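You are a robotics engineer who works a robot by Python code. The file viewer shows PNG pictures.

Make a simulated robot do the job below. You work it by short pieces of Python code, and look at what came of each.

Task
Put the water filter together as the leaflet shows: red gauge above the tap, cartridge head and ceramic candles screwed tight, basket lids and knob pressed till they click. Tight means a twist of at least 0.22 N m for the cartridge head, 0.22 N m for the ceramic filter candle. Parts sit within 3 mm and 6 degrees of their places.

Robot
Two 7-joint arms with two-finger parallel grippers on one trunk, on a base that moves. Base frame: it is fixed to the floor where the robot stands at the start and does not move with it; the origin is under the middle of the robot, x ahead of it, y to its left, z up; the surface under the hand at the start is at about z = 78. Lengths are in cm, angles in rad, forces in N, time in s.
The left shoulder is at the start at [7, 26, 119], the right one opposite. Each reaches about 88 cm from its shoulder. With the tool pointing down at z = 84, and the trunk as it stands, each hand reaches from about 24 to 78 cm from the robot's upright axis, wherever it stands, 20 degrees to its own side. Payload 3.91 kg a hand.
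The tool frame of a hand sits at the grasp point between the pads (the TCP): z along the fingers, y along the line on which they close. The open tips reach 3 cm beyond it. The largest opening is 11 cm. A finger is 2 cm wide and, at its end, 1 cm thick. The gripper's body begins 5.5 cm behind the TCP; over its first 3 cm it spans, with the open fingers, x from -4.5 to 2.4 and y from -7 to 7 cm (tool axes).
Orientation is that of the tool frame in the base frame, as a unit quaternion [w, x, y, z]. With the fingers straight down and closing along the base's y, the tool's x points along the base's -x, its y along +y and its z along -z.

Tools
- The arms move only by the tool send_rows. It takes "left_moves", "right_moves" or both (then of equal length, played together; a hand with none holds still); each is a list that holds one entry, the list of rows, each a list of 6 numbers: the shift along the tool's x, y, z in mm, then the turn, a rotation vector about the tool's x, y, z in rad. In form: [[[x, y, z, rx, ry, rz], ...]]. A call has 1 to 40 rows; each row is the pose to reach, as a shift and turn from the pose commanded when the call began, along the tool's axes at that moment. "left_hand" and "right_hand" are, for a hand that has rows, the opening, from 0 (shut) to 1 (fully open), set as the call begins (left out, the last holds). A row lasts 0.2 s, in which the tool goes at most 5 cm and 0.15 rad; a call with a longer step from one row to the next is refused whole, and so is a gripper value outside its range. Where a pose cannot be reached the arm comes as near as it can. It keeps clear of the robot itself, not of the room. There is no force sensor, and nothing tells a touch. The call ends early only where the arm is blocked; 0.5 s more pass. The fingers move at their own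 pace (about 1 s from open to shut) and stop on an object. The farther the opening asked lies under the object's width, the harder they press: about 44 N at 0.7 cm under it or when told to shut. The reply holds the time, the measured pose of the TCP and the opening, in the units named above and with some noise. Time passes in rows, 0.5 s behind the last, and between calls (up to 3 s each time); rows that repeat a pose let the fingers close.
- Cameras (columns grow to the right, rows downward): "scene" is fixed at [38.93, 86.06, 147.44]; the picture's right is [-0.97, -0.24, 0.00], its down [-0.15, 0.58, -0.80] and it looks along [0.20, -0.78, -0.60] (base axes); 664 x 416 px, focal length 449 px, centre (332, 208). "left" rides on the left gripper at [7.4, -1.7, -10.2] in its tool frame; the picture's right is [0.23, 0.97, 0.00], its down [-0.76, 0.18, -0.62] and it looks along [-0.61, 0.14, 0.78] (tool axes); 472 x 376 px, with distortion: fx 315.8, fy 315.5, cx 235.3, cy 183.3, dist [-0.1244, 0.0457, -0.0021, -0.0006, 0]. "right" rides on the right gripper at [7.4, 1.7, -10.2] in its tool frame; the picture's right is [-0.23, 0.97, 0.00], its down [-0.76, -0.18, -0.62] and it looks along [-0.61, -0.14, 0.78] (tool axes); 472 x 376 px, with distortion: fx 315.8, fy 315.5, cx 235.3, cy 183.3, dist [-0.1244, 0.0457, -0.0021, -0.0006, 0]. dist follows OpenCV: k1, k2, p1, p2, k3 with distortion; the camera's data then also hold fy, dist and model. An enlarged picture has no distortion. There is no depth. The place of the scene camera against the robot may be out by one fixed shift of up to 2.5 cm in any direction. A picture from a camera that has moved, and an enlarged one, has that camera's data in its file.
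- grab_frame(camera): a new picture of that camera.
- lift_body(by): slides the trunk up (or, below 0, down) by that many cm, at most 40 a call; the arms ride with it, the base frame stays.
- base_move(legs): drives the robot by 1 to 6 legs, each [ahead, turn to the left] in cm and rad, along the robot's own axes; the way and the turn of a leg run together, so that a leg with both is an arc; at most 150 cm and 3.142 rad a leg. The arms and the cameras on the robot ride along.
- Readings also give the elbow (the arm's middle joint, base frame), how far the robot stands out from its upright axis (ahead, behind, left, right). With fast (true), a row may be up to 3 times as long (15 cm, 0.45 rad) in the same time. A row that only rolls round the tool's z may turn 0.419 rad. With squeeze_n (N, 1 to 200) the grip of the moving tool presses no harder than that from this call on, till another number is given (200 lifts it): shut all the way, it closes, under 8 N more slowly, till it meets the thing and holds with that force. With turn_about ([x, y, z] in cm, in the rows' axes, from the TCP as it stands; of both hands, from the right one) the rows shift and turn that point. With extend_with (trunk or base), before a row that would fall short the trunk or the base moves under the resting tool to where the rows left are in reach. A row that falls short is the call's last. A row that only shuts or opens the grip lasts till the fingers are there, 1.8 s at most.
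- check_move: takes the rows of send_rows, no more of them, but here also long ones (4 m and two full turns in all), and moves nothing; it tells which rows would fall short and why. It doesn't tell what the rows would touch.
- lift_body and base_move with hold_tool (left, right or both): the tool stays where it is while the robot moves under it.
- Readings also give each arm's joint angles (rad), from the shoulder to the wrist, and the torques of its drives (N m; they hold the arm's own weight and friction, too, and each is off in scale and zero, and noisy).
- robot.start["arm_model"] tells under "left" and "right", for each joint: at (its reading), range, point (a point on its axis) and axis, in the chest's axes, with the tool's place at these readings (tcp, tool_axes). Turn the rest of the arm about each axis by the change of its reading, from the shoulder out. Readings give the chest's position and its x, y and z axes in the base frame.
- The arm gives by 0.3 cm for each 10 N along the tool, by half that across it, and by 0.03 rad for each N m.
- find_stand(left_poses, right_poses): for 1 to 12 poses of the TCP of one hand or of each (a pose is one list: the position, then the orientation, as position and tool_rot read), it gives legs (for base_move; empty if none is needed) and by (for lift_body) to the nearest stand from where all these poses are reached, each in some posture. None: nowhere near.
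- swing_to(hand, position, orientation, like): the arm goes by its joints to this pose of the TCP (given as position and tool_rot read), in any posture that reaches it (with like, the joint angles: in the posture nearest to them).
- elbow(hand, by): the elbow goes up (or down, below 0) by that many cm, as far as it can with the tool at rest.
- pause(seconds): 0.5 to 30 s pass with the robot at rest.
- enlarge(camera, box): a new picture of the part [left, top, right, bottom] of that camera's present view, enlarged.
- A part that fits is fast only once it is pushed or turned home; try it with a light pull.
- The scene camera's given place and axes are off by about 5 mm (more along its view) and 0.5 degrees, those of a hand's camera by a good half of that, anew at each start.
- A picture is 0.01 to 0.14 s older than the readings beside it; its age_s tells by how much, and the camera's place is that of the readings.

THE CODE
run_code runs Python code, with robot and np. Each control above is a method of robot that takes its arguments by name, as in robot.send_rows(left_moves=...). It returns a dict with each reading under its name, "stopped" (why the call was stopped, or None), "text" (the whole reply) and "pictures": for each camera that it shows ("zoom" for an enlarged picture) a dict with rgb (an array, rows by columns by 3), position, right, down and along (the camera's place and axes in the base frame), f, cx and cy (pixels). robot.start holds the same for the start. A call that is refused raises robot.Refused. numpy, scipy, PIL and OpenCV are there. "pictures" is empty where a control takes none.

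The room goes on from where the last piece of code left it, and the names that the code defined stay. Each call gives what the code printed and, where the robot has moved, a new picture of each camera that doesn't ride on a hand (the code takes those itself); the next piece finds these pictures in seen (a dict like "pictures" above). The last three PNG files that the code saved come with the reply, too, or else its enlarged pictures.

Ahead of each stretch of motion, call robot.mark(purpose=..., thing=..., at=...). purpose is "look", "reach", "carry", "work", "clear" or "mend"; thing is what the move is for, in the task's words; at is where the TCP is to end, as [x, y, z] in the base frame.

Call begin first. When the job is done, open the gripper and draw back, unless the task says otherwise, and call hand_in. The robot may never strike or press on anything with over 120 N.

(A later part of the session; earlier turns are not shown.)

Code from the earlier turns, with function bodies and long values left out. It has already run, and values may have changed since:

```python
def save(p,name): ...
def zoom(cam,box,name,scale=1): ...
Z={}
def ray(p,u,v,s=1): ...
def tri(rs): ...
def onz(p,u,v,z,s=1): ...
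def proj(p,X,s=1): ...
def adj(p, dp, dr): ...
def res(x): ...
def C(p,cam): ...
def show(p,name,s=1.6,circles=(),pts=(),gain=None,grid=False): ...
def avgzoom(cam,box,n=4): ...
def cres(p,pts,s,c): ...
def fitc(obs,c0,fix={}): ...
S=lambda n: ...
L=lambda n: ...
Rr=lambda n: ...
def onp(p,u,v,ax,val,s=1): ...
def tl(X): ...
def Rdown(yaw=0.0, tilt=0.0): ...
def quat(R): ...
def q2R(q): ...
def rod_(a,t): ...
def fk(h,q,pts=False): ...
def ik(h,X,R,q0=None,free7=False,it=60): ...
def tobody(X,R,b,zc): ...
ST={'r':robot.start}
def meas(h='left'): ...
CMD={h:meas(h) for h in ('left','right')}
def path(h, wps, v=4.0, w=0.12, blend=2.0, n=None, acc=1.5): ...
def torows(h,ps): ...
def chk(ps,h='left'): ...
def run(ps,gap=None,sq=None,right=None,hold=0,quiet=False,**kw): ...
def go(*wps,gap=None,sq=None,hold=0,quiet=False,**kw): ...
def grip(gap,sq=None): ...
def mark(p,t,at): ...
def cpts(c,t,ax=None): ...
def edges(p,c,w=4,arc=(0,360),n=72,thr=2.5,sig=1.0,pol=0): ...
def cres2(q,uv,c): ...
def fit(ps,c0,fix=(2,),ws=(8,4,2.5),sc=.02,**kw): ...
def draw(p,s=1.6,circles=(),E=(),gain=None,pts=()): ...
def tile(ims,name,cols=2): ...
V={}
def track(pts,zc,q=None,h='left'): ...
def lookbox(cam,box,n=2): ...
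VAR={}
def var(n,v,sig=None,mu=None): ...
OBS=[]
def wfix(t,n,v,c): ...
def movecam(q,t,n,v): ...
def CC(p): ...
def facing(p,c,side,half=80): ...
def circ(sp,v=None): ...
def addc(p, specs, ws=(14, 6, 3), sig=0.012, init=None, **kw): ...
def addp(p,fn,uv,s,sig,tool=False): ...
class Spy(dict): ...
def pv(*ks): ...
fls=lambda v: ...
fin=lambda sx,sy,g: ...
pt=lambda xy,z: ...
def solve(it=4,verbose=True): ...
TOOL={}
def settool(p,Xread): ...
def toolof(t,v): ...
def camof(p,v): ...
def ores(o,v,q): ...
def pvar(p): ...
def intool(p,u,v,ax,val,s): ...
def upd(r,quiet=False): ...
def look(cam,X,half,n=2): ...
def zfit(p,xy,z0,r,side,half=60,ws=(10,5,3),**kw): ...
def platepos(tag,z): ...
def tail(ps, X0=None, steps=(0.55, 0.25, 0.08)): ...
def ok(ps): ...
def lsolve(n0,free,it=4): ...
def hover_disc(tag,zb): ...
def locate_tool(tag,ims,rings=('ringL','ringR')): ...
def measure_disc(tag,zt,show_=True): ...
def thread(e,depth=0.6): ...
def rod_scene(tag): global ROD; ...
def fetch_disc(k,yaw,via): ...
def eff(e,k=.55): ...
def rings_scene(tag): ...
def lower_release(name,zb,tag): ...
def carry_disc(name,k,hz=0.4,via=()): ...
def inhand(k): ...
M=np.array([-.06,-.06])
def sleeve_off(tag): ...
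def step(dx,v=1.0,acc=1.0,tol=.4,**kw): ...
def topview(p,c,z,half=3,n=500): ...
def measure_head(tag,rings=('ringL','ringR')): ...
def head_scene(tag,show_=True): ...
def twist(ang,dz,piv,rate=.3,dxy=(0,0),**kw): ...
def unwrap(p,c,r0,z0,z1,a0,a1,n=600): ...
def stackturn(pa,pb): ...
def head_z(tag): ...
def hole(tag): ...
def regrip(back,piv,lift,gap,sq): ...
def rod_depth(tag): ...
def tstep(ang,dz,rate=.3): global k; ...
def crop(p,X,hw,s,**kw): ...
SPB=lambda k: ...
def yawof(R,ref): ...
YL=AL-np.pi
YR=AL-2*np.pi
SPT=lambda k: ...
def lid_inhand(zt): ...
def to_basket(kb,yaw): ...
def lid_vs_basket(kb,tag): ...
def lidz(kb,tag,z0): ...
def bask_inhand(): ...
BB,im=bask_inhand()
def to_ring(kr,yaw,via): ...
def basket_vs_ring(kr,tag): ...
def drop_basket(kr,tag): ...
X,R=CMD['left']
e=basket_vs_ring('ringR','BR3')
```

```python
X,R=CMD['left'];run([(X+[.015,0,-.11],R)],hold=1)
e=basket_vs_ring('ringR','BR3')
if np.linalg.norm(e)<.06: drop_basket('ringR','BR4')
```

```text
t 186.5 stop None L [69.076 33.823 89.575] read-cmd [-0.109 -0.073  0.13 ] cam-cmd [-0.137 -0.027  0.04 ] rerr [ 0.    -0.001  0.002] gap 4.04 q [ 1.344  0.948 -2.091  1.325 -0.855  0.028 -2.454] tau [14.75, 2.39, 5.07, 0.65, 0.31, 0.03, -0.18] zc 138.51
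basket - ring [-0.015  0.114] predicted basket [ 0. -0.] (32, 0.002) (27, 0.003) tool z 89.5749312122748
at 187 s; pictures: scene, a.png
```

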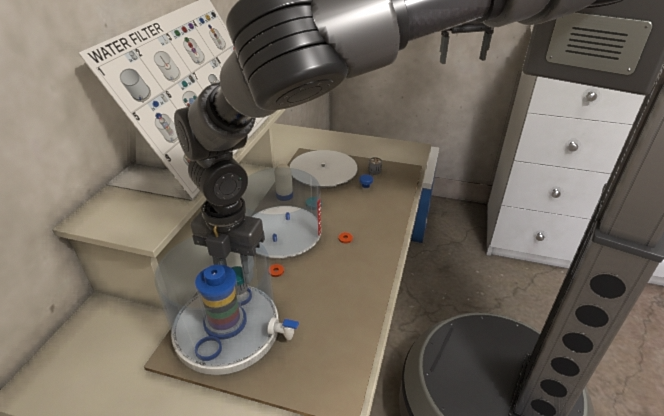

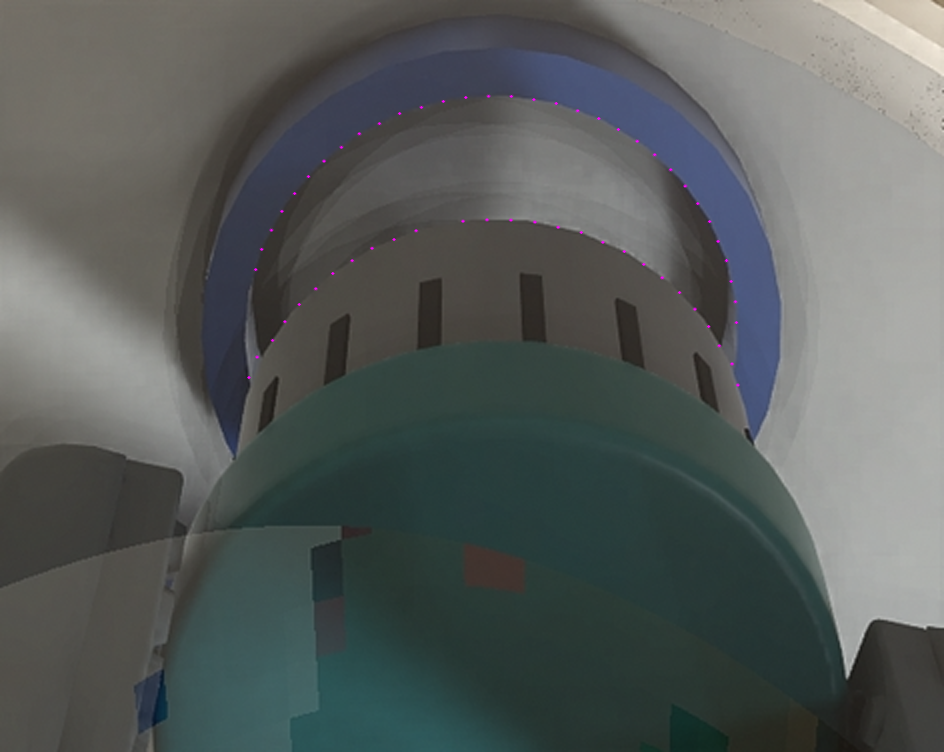

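```python
def basket_vs_ring(kr,tag):
    t=ST['r']['time'];X,R=toolof(t,VAR);ph=look('left',np.r_[VAR[kr],82.3],3.4,6);V[tag,'h']=ph
    c=np.r_[VAR[kr],81.743,1.861];ci,Ei,st=fit(ph,c,fix=(2,3),ws=(12,6,3,2.5),arc=facing(ph,c,'near',85),pol=(-1,-.4,1.4))
    cz,_,_=fit(ph,ci,fix=(3,),ws=(2.5,),arc=facing(ph,c,'near',85),pol=(-1,-.4,1.4),n=180)
    c=np.r_[X+R@BB,1.8];cb,Eb,st3=fit(ph,c,fix=(2,3),ws=(4,2.5),arc=facing(ph,c,'near',70),thr=1.2)
    print('basket - ring',cb[:2]-ci[:2],'with free z',cb[:2]-cz[:2],cz[2],st,st3,'tool z',X[2])
    tile([draw(ph,2,E=Ei+Eb,gain=(10,160))],'a.png');return cb[:2]-ci[:2]
basket_vs_ring('ringR','BR3')
X,R=CMD['left'];run([(X+[.005,-.07,0],R)],hold=1)
e=basket_vs_ring('ringR','BR3')
if np.linalg.norm(e)<.075: drop_basket('ringR','BR4')
```

```text
basket - ring [-0.016  0.114] with free z [-0.017  0.118] 81.7555345758468 (31, 0.002) (27, 0.003) tool z 89.5749312122748
t 187.1 stop None L [69.025 33.74  89.506] read-cmd [-0.164 -0.023  0.02 ] cam-cmd [-0.195 -0.104  0.013] rerr [ 0.001 -0.002  0.004] gap 4.04 q [ 1.342  0.946 -2.091  1.326 -0.853  0.024 -2.45 ] tau [15.81, 2.48, 4.83, 0.04, 0.07, -0.05, -0.09] zc 138.51
basket - ring [-0.072 -0.   ] with free z [-0.073  0.001] 81.7474606936703 (33, 0.003) (25, 0.003) tool z 89.50631625414397
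t 187.7 stop None L [69.039 33.719 89.486] read-cmd [-0.154 -0.043 -0.   ] cam-cmd [-0.177 -0.125 -0.008] rerr [ 0.001 -0.002  0.003] gap 4.53 q [ 1.34   0.944 -2.091  1.325 -0.853  0.026 -2.452] tau [15.98, 2.93, 5.19, 0.35, 0.11, -0.05, -0.06] zc 138.51
at 188 s; pictures: scene, a.png, b.png
```

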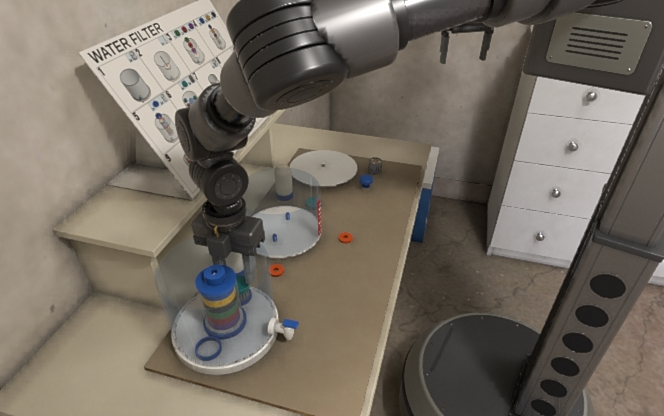

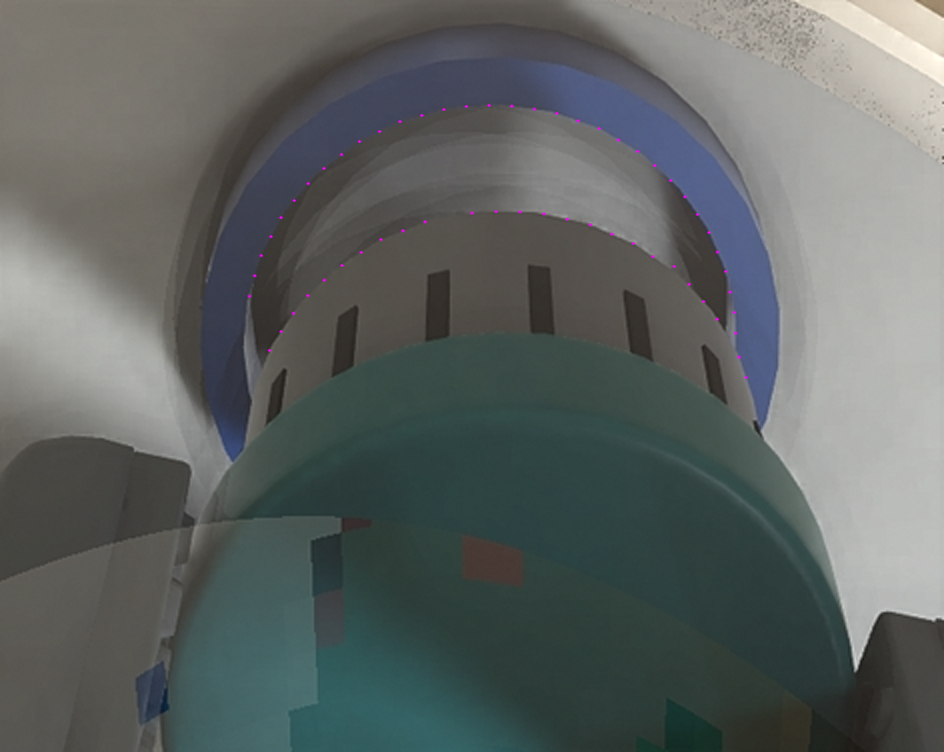

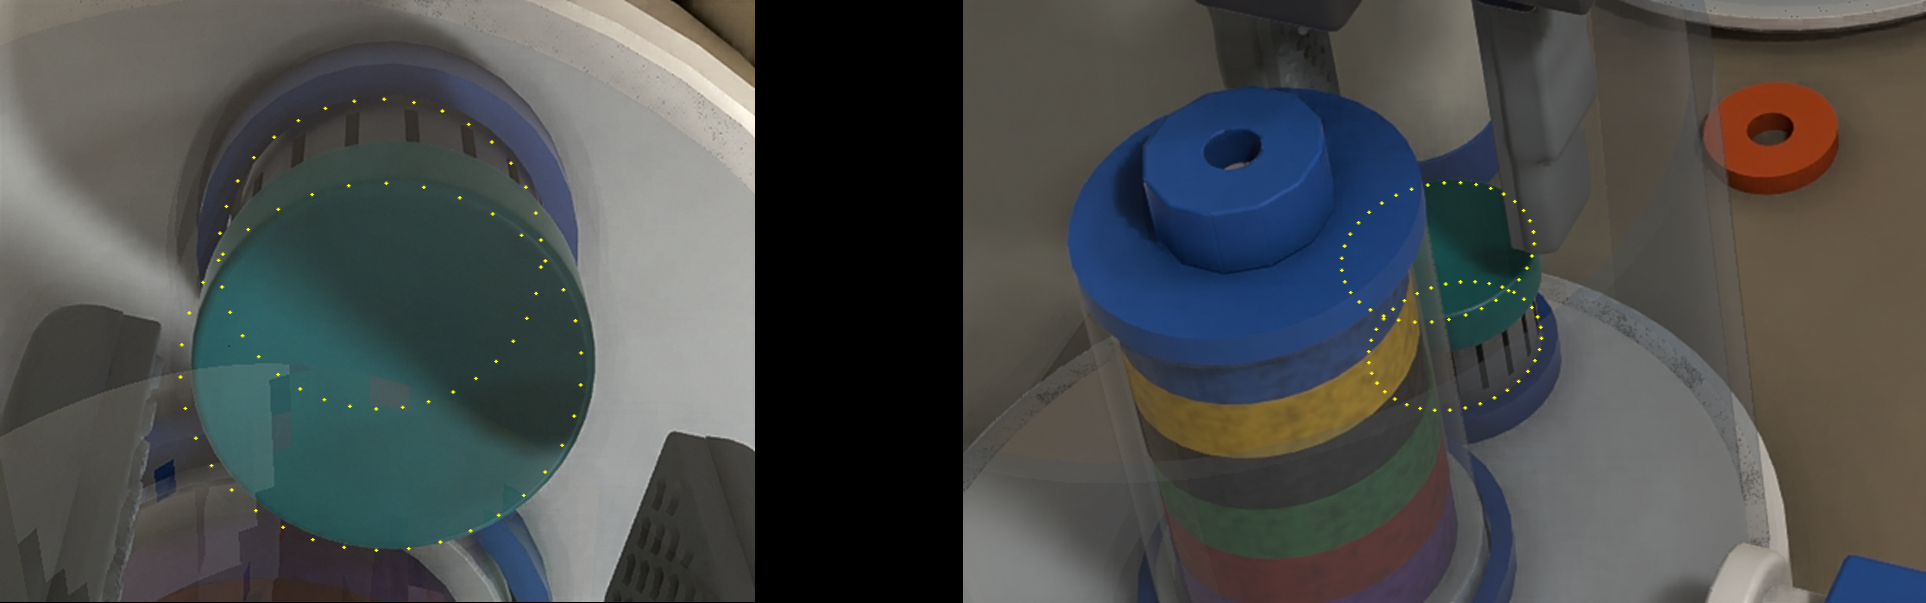

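```python
p=V['S1','up'];p2=V['L1','up']
tile([draw(p,2,gain=(50,160),circles=[(68.45,12,91.4,9.0),(68.45,12,80.4,9.0)]),],'a.png')
tile([draw(p2,2,gain=(50,160),circles=[(68.45,12,91.4,9.0),(68.45,12,80.4,9.0)]),],'b.png')
```

```text
at 188 s; pictures: a.png, b.png
```

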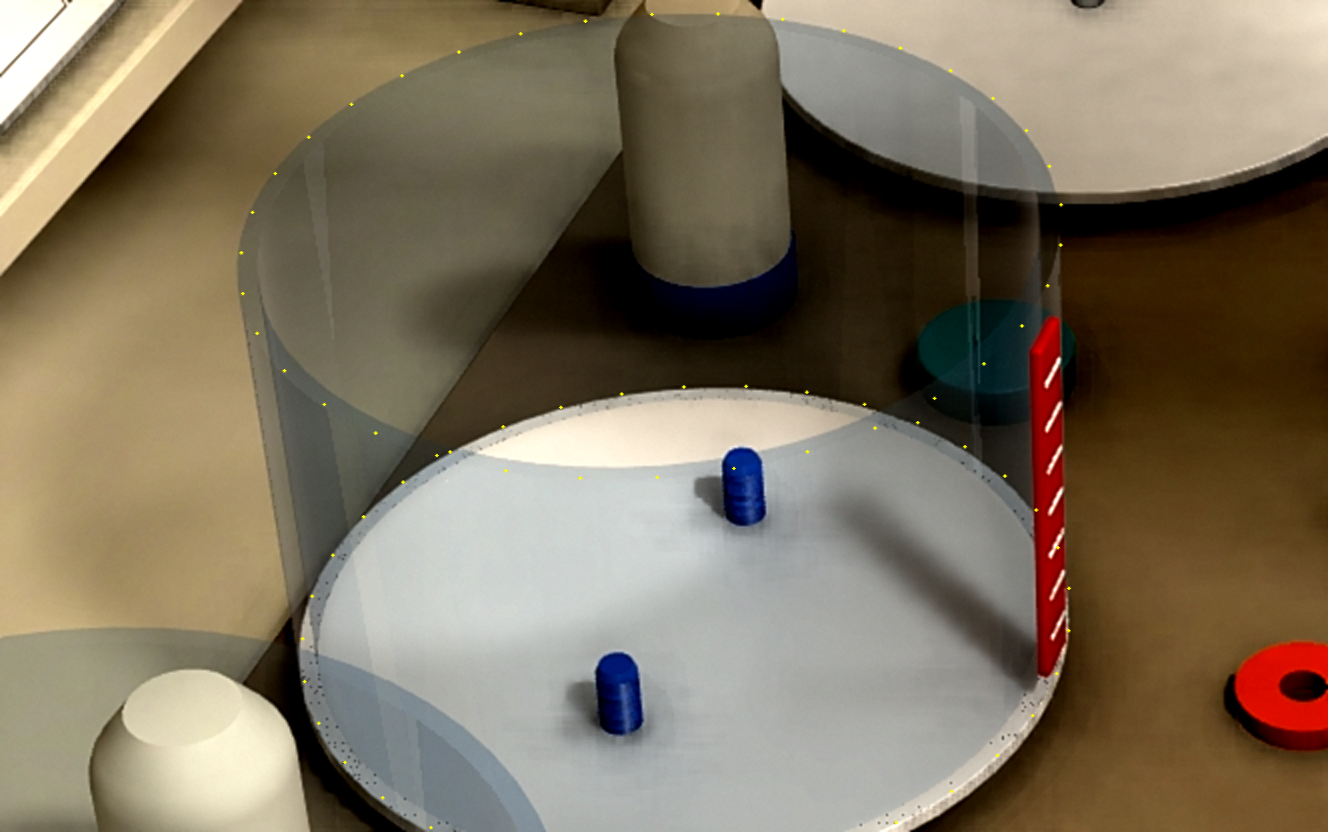

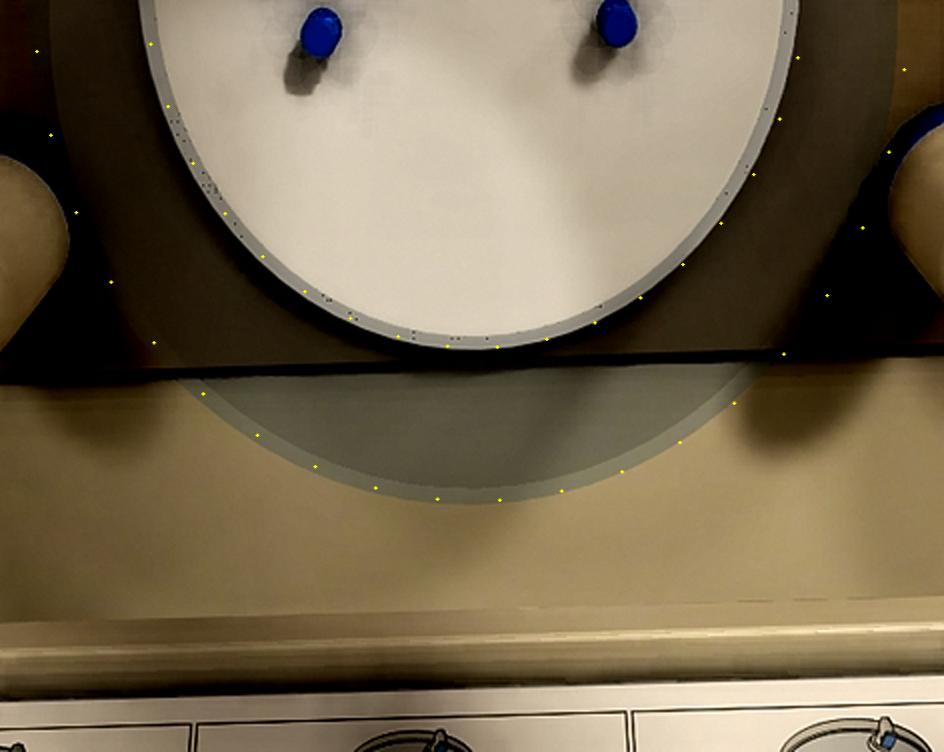

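```python
var('up',[68.5,11.92]);var('z_urim',91.33,.3);var('z_ufl',80.3,.3);var('r_uo',9.0,.05);var('r_ui',8.6,.05)
V['S21','up']=look('scene',(68.5,12,86),16,6);ims=[]
for p in (V['S21','up'],V['L1','up']):
    sp=[(('up','z_urim','r_uo'),'far',85),(('up','z_ufl','r_uo'),'far',80)]+([(('up','z_urim','r_ui'),'near',60)] if p['cam']=='scene' else [])
    ims.append(addc(p,sp,ws=(4,2.5),n=144,thr=1.5))
var('cand1',[73.65,25.85]);var('cand2',[72.9,-2.3]);var('z_cand',88.1,.4);var('r_ctop',1.1,.2)
n0=len(OBS)
addp(V['L1','cand2'],pt('cand2','z_cand'),(303,748-489),1.3,.03);addp(V['S0','cand1'],pt('cand1','z_cand'),(1097-730,694-458),1.1,.03);addp(Z['L3'],pt('cand1','z_cand'),(622,699),2,.05)
addp(V['S1','cand2'],pt('cand2','z_cand'),(376,695-458),1.1,.05)
solve(3);pv('up','z_urim','z_ufl','r_uo','r_ui','cand1','cand2','z_cand')
for p,kk in [(V['L1','cand2'],'cand2'),(V['L1','cand1'],'cand1'),(V['S1','stud1'],'cand1'),(V['L0','cand1'],'cand1')]:
    ims.append(draw(p,1.1,circles=[np.r_[VAR[kk],VAR['z_cand'],1.1],np.r_[VAR[kk],78.94,2.05]]))
tile(ims,'a.png',3)
```

```text
cost 360.2 obs 275 worst [(260, 'scene', 168.0, ('tl1', 'z_tlb', 'r_tl'), 7.1), (85, 'scene', 15.0, ('pl5', 'z_pl5', 'r_plate'), 6.1), (52, 'left', 0.0, ('ring', 'z_ring', 'r_rin'), 5.6), (129, 'scene', 20.1, 'p', 5.5)]
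up [68.581, 11.822] +- [0.027, 0.033]
z_urim [91.259] +- [0.049]
z_ufl [80.163] +- [0.054]
r_uo [9.02] +- [0.015]
r_ui [8.617] +- [0.016]
cand1 [73.8698, 25.8337] +- [0.047, 0.05]
cand2 [72.8442, -2.5335] +- [0.045, 0.061]
z_cand [87.91] +- [0.067]
at 188 s; pictures: none, as the robot has not moved
```

View /workdir/runs/start0/a.png

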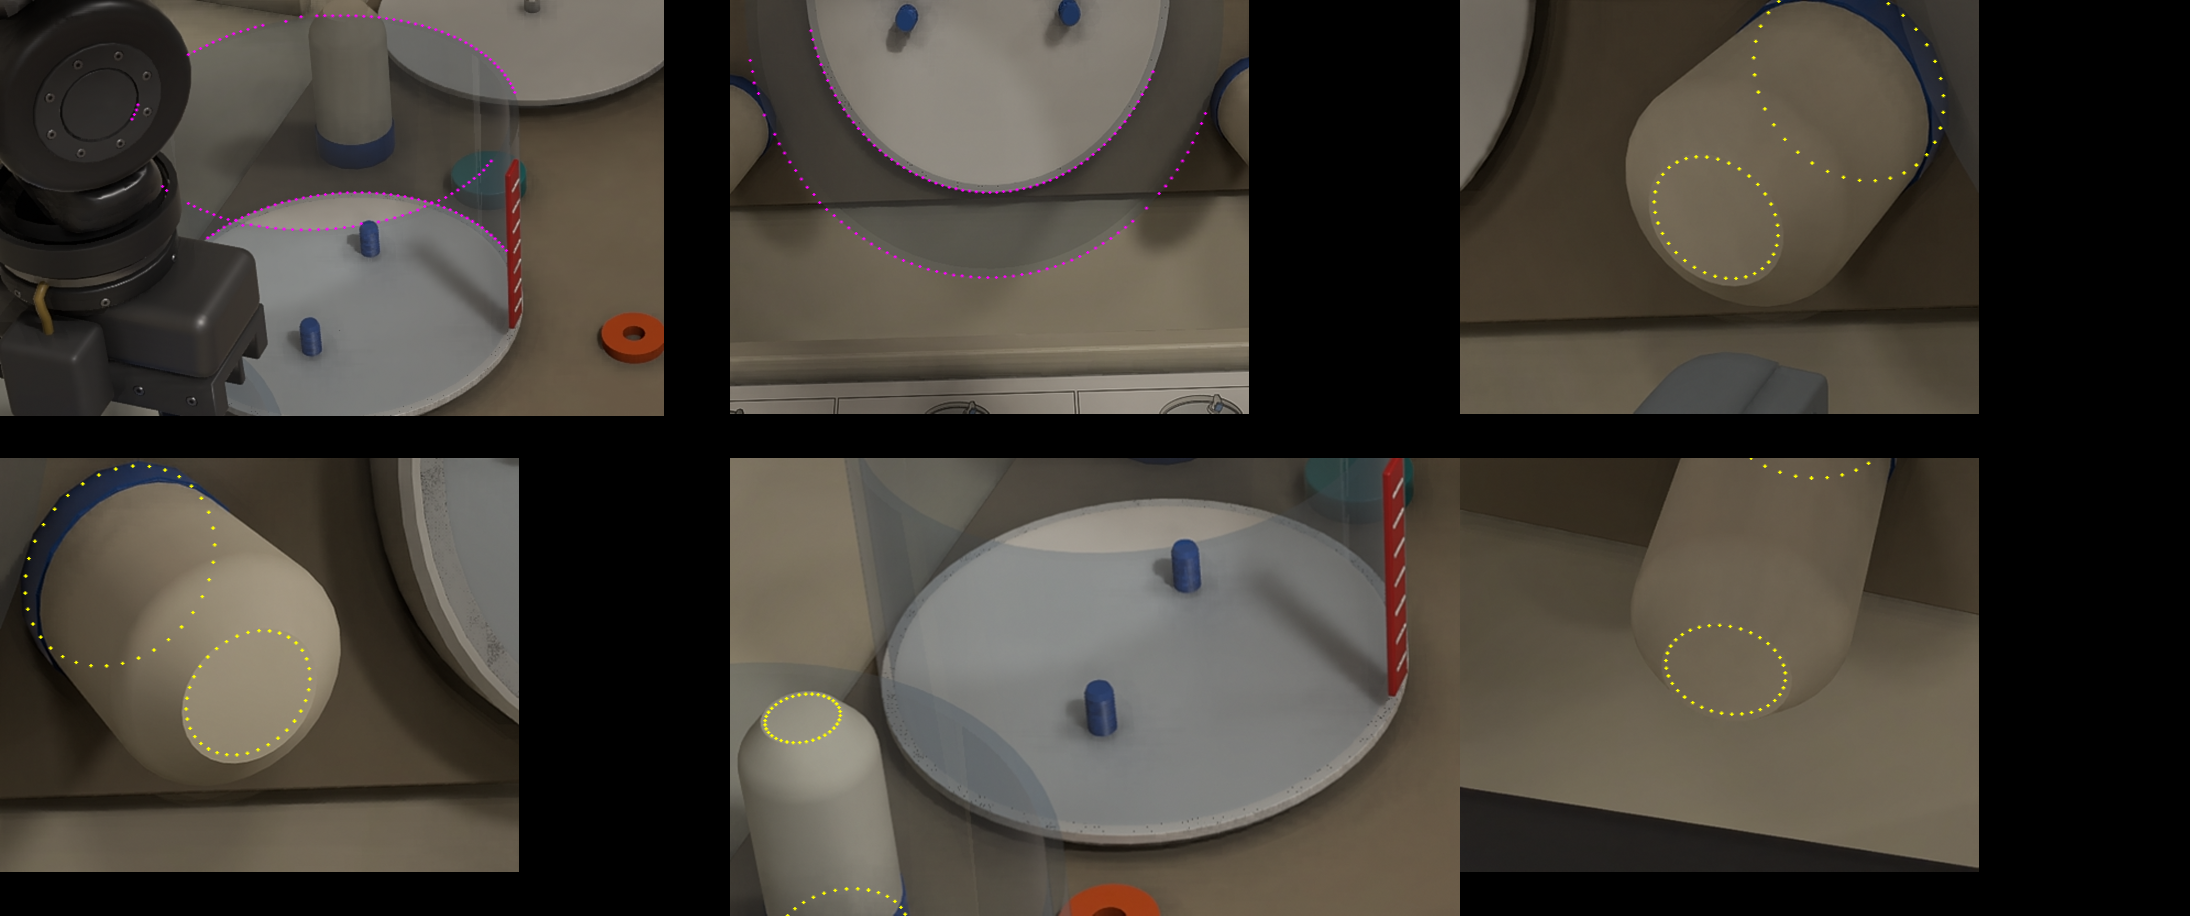

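```python
X,R=CMD['left'];c=VAR['tl2']-M;Y2=-1.886
ps=ok(tail(path('left',[((X[0],X[1],98.8),R),((67,17,99.5),Rdown((YR+Y2)/2)),((c[0],c[1],98.5),Rdown(Y2)),((c[0],c[1],92),Rdown(Y2)),((c[0],c[1],82.48),Rdown(Y2))],blend=1.5,v=4.0,w=.14)))
mark('reach','second basket lid',(c[0],c[1],82.45));run(ps,gap=4.9)
p=look('left',np.r_[VAR['tl2'],80],3.5);V['tl2','pick']=p;n0=len(OBS)
im=addc(p,SPT('tl2'),ws=(14,8,4,3),pol=(1,-.5,-.5));nk='n_left_%s'%ST['r']['time'];lsolve(n0,[nk]);X,R=toolof(ST['r']['time'],VAR)
LT=R.T@(np.r_[VAR['tl2'],VAR['z_tl']]-X);print('lid in tool',LT)
V['tl2','all']=lookbox('left',[1,1,471,375],2)
tile([im,draw(V['tl2','all'],1.4,circles=[circ(s[0]) for s in SPB('bask2')])],'a.png')
```

```text
t 194.6 stop None L [64.374 -0.561 82.542] read-cmd [-0.194  0.03   0.03 ] cam-cmd [-0.227 -0.093  0.094] rerr [-0.001  0.    -0.004] gap 4.92 q [ 1.147  0.236 -1.904  1.065 -1.    -0.162  0.829] tau [19.21, -0.24, 4.67, 1.24, 0.15, -0.03, -0.08] zc 138.35
lid in tool [-0.033  0.053  2.537]
at 195 s; pictures: scene, a.png
```

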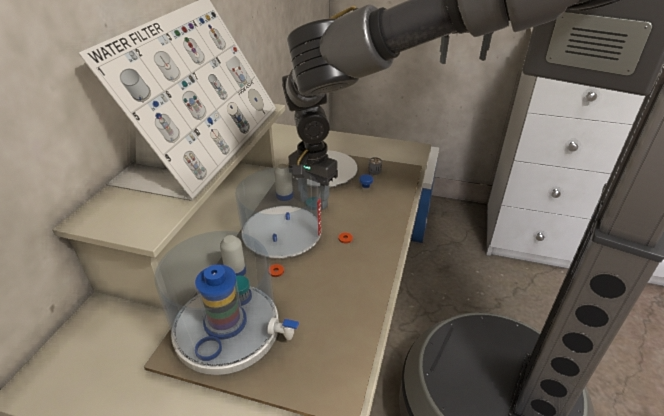

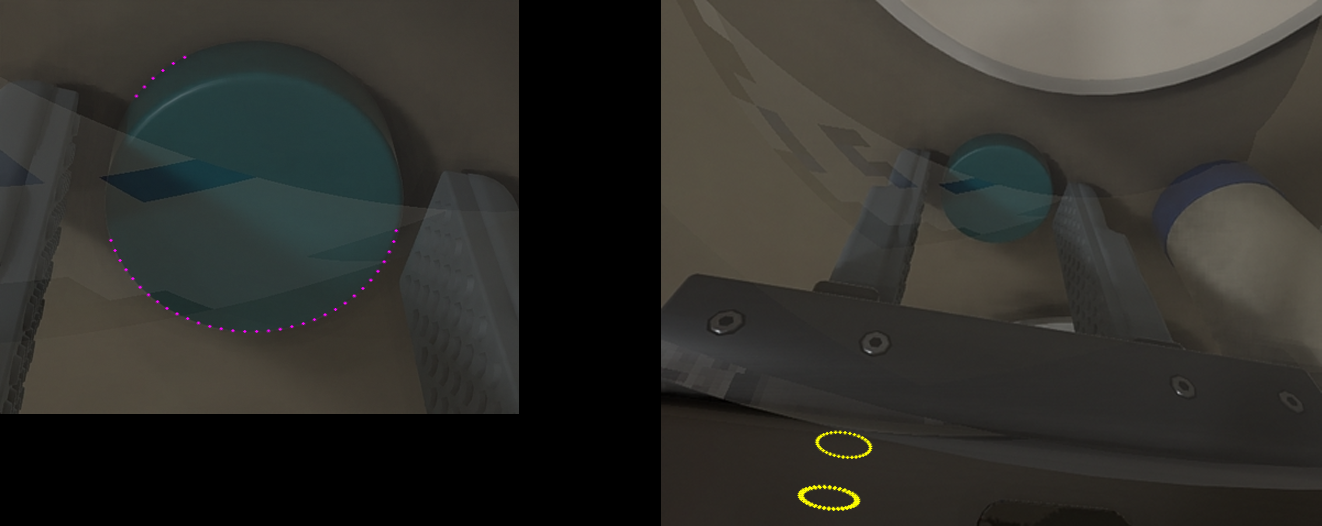

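```python
X,R=CMD['left'];run([(X+[0,0,-.14],R)],gap=0,sq=35,hold=3)
zt=TOOL[ST['r']['time']][0][2]-79.99;zt=(zt+2.40)/2;LT,im=lid_inhand(zt)
to_basket('bask2',YL)
LT,im=lid_inhand(zt)
eh,es=lid_vs_basket('bask2','LC1')
```

```text
t 195.7 stop None L [64.465 -0.629 82.325] read-cmd [-0.104 -0.06  -0.01 ] cam-cmd [-0.134 -0.138 -0.021] rerr [ 0.     0.    -0.001] gap 4.0 q [ 1.143  0.232 -1.902  1.058 -0.998 -0.162  0.831] tau [19.3, -0.93, 5.05, 1.28, 0.03, -0.08, -0.09] zc 138.35
lid top in tool [-0.013 -0.013  2.367]
t 199.0 stop None L [ 52.406 -19.81   86.167] read-cmd [-0.082  0.01  -0.007] cam-cmd [-0.03  -0.13   0.128] rerr [-0.    -0.002 -0.007] gap 3.95 q [ 1.1   -0.211 -1.78   0.89  -1.197 -0.291  1.351] tau [18.5, -4.9, 4.9, 2.19, 0.13, 0.18, -0.24] zc 138.72
lid top in tool [-0.007  0.     2.367]
hand: lid - basket [-0.044  0.077] lid bottom z 82.76011796466076 (34, 0.011) tool-cmd [-0.056 -0.06   0.06 ] basket seen - map [ 0.067 -0.071]
scene: lid - basket [0.006 0.002]
at 199 s; pictures: scene, a.png
```

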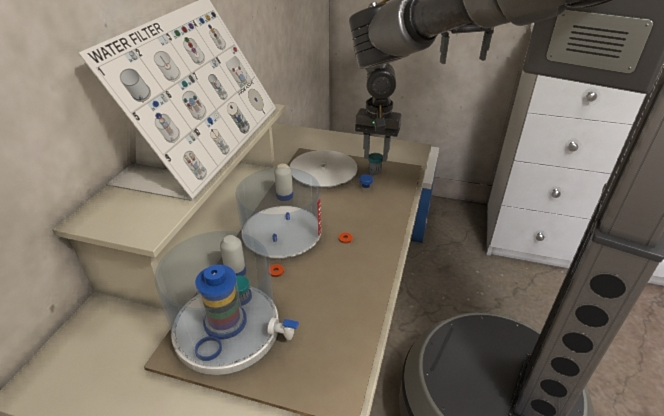

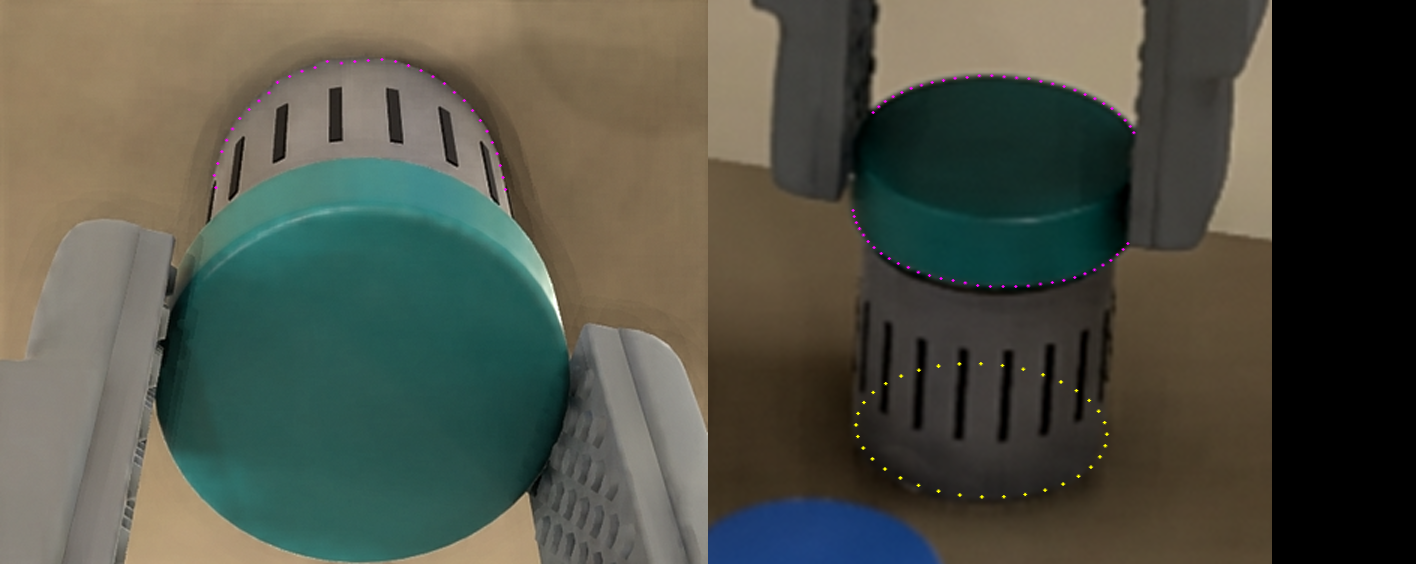

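```python
mark('work','second basket lid',np.r_[VAR['bask2'],85.0])
X,R=CMD['left'];d=np.array([.02,-.04,0])
r=run([(X+d+[0,0,-.2],R),(X+d+[0,0,-.5],R),(X+d+[0,0,-.85],R),(X+d+[0,0,-1.15],R)])
z=lidz('bask2','LC2',TOOL[r['time']][0][2]-3.4)
if z<81.95:
    X,R=CMD['left'];r=run([(X+[0,0,-.4],R),(X+[0,0,-.8],R),(X+[0,0,-1.15],R)]);z=lidz('bask2','LC3',81.65);LT,im=lid_inhand(LT[2])
```

```text
t 200.0 stop None L [ 52.354 -19.908  85.084] read-cmd [-0.122 -0.06   0.083] cam-cmd [-0.134 -0.175  0.17 ] rerr [ 0.002 -0.     0.003] gap 3.95 q [ 1.084 -0.225 -1.792  0.841 -1.173 -0.284  1.326] tau [17.68, -3.73, 4.18, 2.38, 0.04, 0.01, 0.02] zc 138.73
lid bottom [ 52.423 -19.823  81.817] top [ 52.424 -19.823  82.825]
t 200.9 stop None L [ 52.364 -19.797  84.984] read-cmd [-0.152 -0.03   1.153] cam-cmd [-0.084  0.017  1.2  ] rerr [ 0.001 -0.005  0.001] gap 3.95 q [ 1.079 -0.234 -1.796  0.815 -1.166 -0.279  1.309] tau [7.33, -1.84, 0.09, 1.61, 0.64, -0.01, 0.0] zc 138.63
lid bottom [ 52.407 -19.823  81.685] top [ 52.427 -19.823  82.703]
lid top in tool [-0.005  0.002  2.367]
at 201 s; pictures: scene, a.png
```

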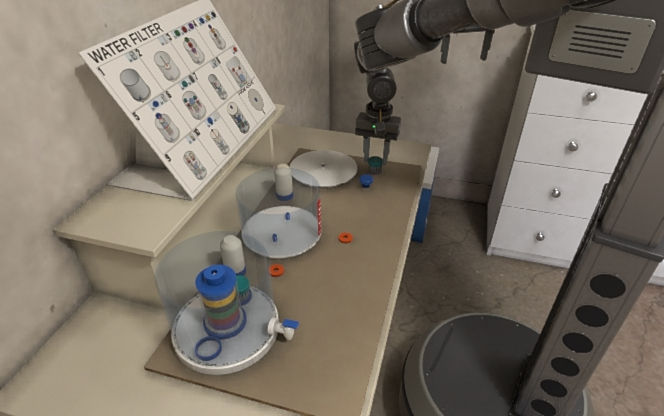

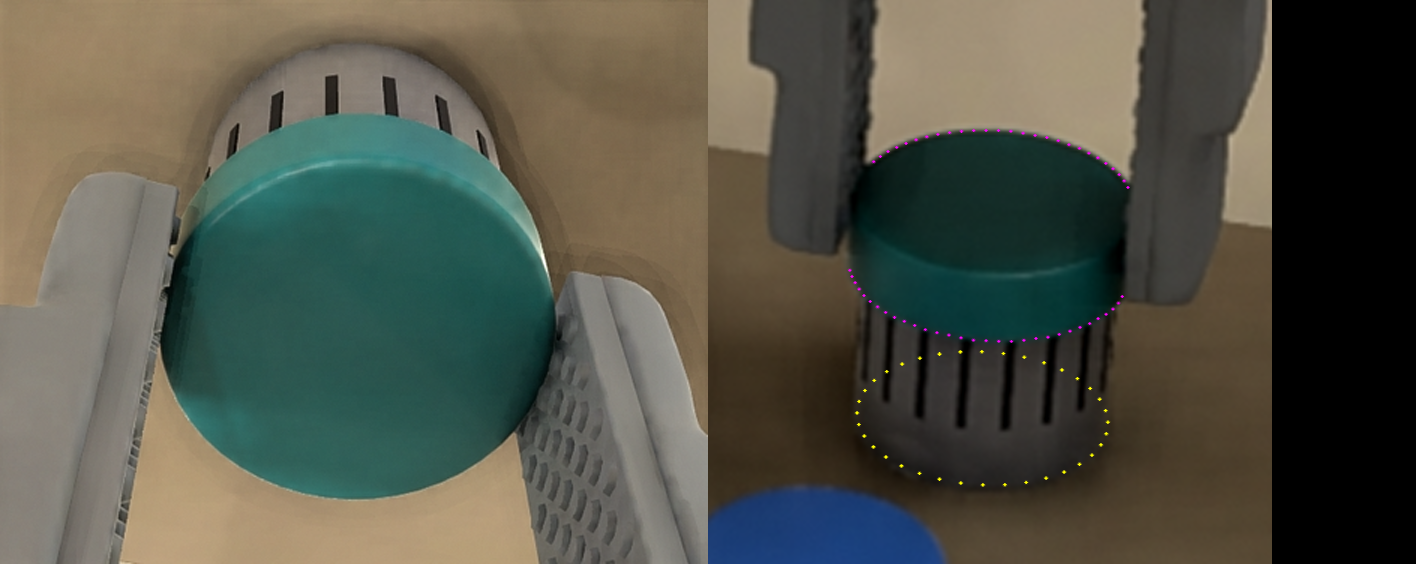

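```python
X,R=CMD['left']
r=go((X+[0,0,3.5],R),v=1.5,acc=1)
X,R=toolof(r['time'],VAR);p=look('scene',X-[0,0,4],4,4);BB,im=bask_inhand()
tile([im,crop(p,X-[0,0,4],245,3.2,gain=(10,170))],'b.png')
if np.linalg.norm(BB[:2])<.15:
    to_ring('ringL',YL,[(57,8,101.5)])
    e=basket_vs_ring('ringL','BL1')
```

```text
t 202.1 stop None L [ 52.36  -19.879  87.265] read-cmd [-0.182 -0.16  -0.067] cam-cmd [-0.062 -0.017 -0.018] rerr [ 0.003 -0.     0.001] gap 3.95 q [ 1.127 -0.202 -1.784  0.937 -1.216 -0.281  1.401] tau [17.98, -4.44, 5.38, 1.25, 0.08, 0.08, -0.21] zc 138.63
basket lower edge in tool [ 0.016 -0.01   5.927] (28, 0.002)
t 207.9 stop None L [69.559 46.051 89.795] read-cmd [-0.155  0.156 -0.08 ] cam-cmd [-0.098 -0.021 -0.031] rerr [ 0.002 -0.001  0.002] gap 3.95 q [ 1.279  1.058 -2.063  1.068 -0.834  0.201  0.389] tau [13.9, 4.21, 4.42, -0.43, 0.02, -0.01, -0.17] zc 138.49
basket - ring [-0.046  0.182] with free z [-0.045  0.177] 81.75907458311414 (31, 0.002) (28, 0.004) tool z 89.79468600148178
at 208 s; pictures: scene, b.png, a.png
```

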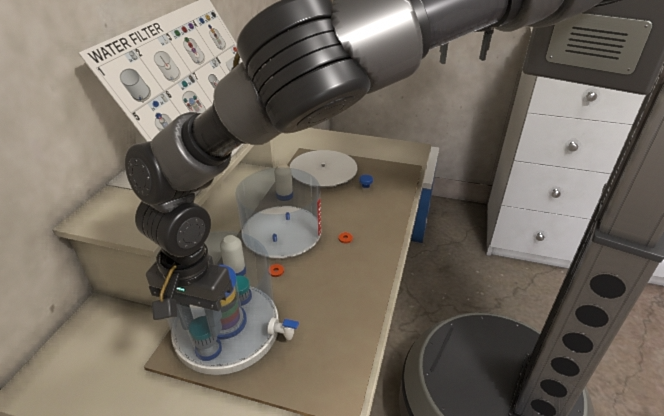

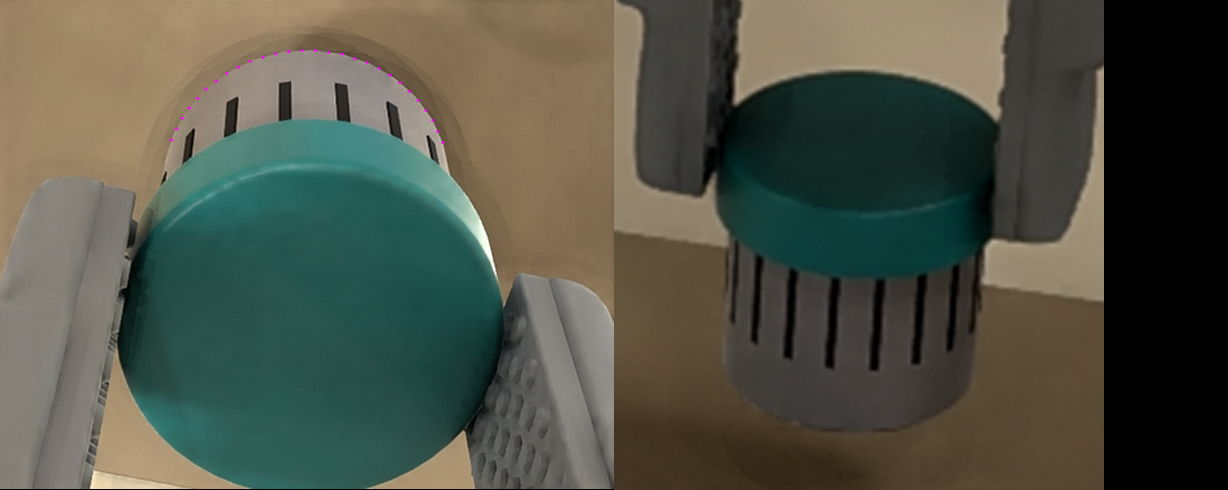

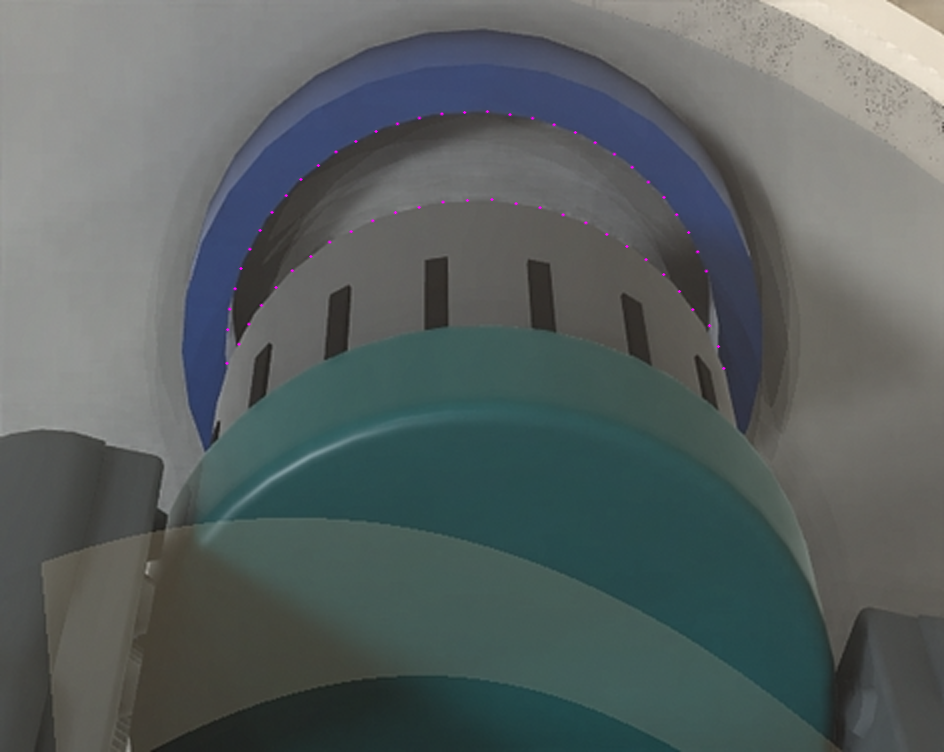

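```python
mark('carry','basket with its lid',[69.7,45.85,89.6])
X,R=CMD['left']; run([(X+[.03,-.14,-.25],R)],gap=0,sq=5,hold=2)
e=basket_vs_ring('ringL','BL2')
```

```text
t 208.6 stop None L [69.734 45.915 89.536] read-cmd [ 0.095  0.166 -0.06 ] cam-cmd [-0.057 -0.024 -0.067] rerr [ 0.001 -0.001  0.004] gap 4.05 q [ 1.272  1.051 -2.061  1.061 -0.831  0.202  0.391] tau [13.94, 3.43, 4.07, -0.4, 0.15, 0.06, -0.11] zc 138.49
basket - ring [ 0.038 -0.025] with free z [ 0.037 -0.022] 81.7337650607763 (31, 0.001) (26, 0.003) tool z 89.5364621422186
at 209 s; pictures: scene, a.png
```

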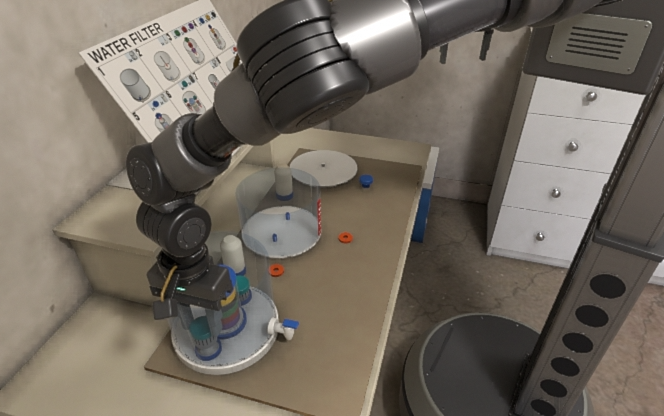

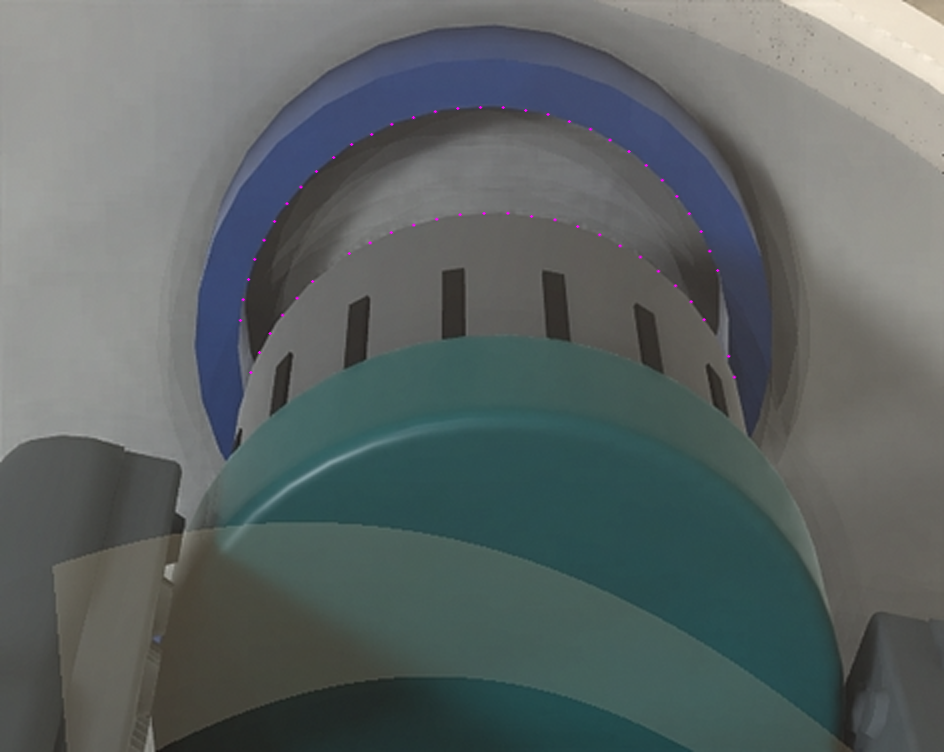

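```python
drop_basket('ringL','BL3')
```

```text
t 209.2 stop None L [69.754 45.913 89.493] read-cmd [ 0.115  0.166 -0.1  ] cam-cmd [-0.038 -0.027 -0.115] rerr [ 0.001 -0.001  0.004] gap 4.55 q [ 1.271  1.049 -2.061  1.056 -0.829  0.204  0.391] tau [13.97, 4.21, 4.63, -0.04, 0.13, -0.05, 0.0] zc 138.49
at 209 s; pictures: scene, b.png
```

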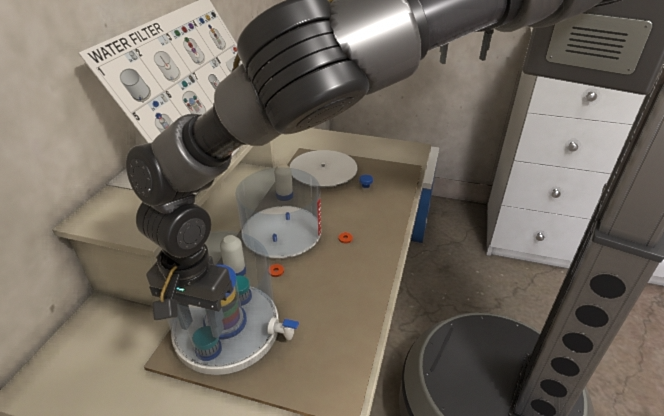

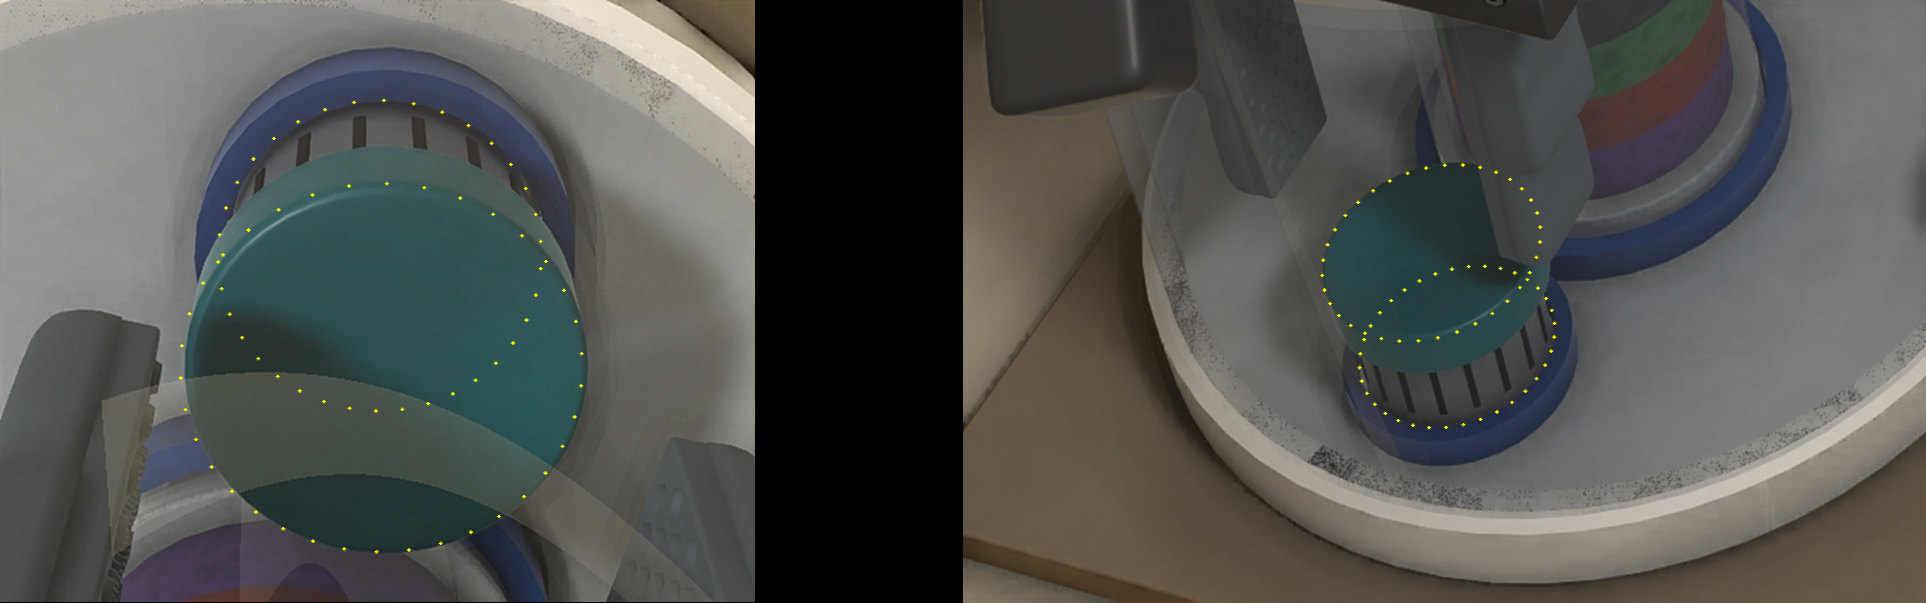

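```python
p1=look('scene',np.r_[VAR['up'],85],12,4)
p2=look('scene',np.r_[VAR['up'],80],7,4)
p3=lookbox('scene',[80,0,250,130],2)
save(p1,'a.png');save(p2,'b.png');save(p3,'c.png')
print(p1['rgb'].shape)
print([k for k in V.keys()])
```

```text
Traceback (most recent call last):
  File "code110", line 4, in <module>
    save(p1,'a.png');save(p2,'b.png');save(p3,'c.png')
    ~~~~^^^^^^^^^^^^
  File "code1", line 5, in save
    Image.fromarray(p['rgb']).save(name)
    ~~~~~~~~~~~~~~~^^^^^^^^^^
TypeError: Cannot handle this data type: (1, 1, 3), <f4
at 209 s; pictures: 1721_zoom.png, 1722_zoom.png, 1723_zoom.png
```

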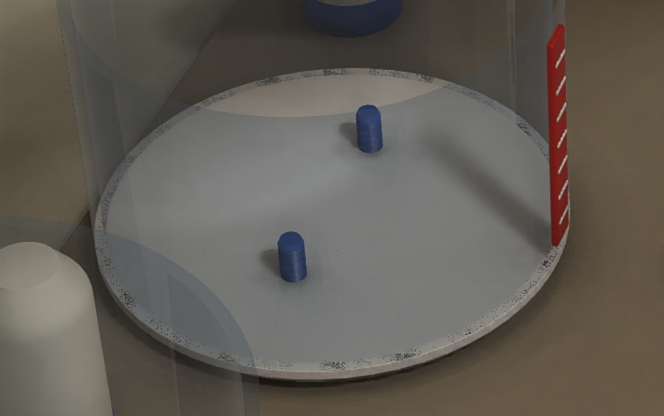

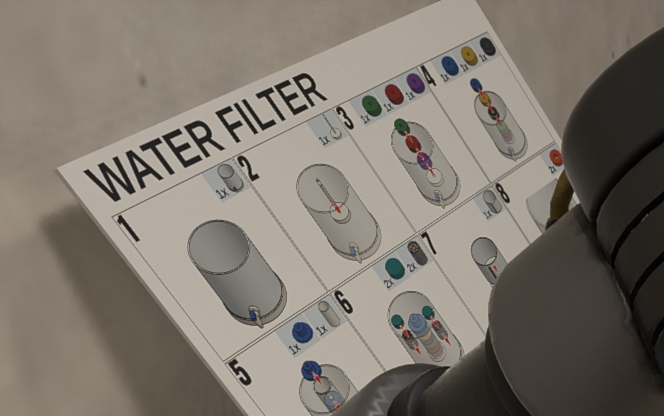

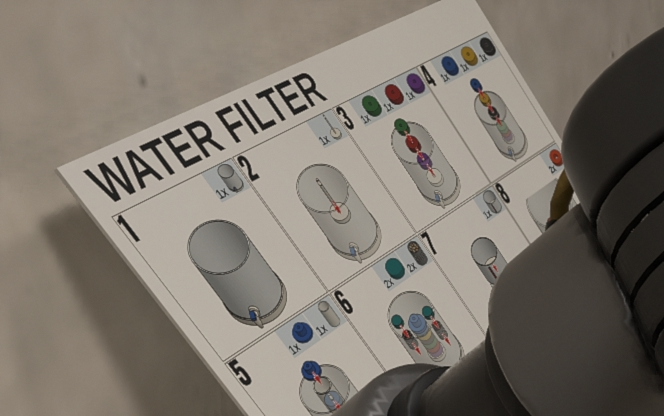

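```python
pa=look('scene',[68.45,7.8,81],2.5,4);pb=look('scene',[68.7,15.8,81],2.5,4);pg=look('scene',[59.3,12.3,85.5],8,4);ptap=look('scene',[58,40.2,83.5],5,4)
V['stud_a']=pa;V['stud_b']=pb;V['gauge']=pg;V['tap']=ptap
tile([draw(pa,1.4,pts=[[68.45,7.8,81.9],[68.45,7.8,80.16]]),draw(pb,1.4,pts=[[68.7,15.8,81.9],[68.7,15.8,80.16]]),draw(pg,1.4),draw(ptap,1.4)],'a.png')
```

```text
at 209 s; pictures: a.png
```

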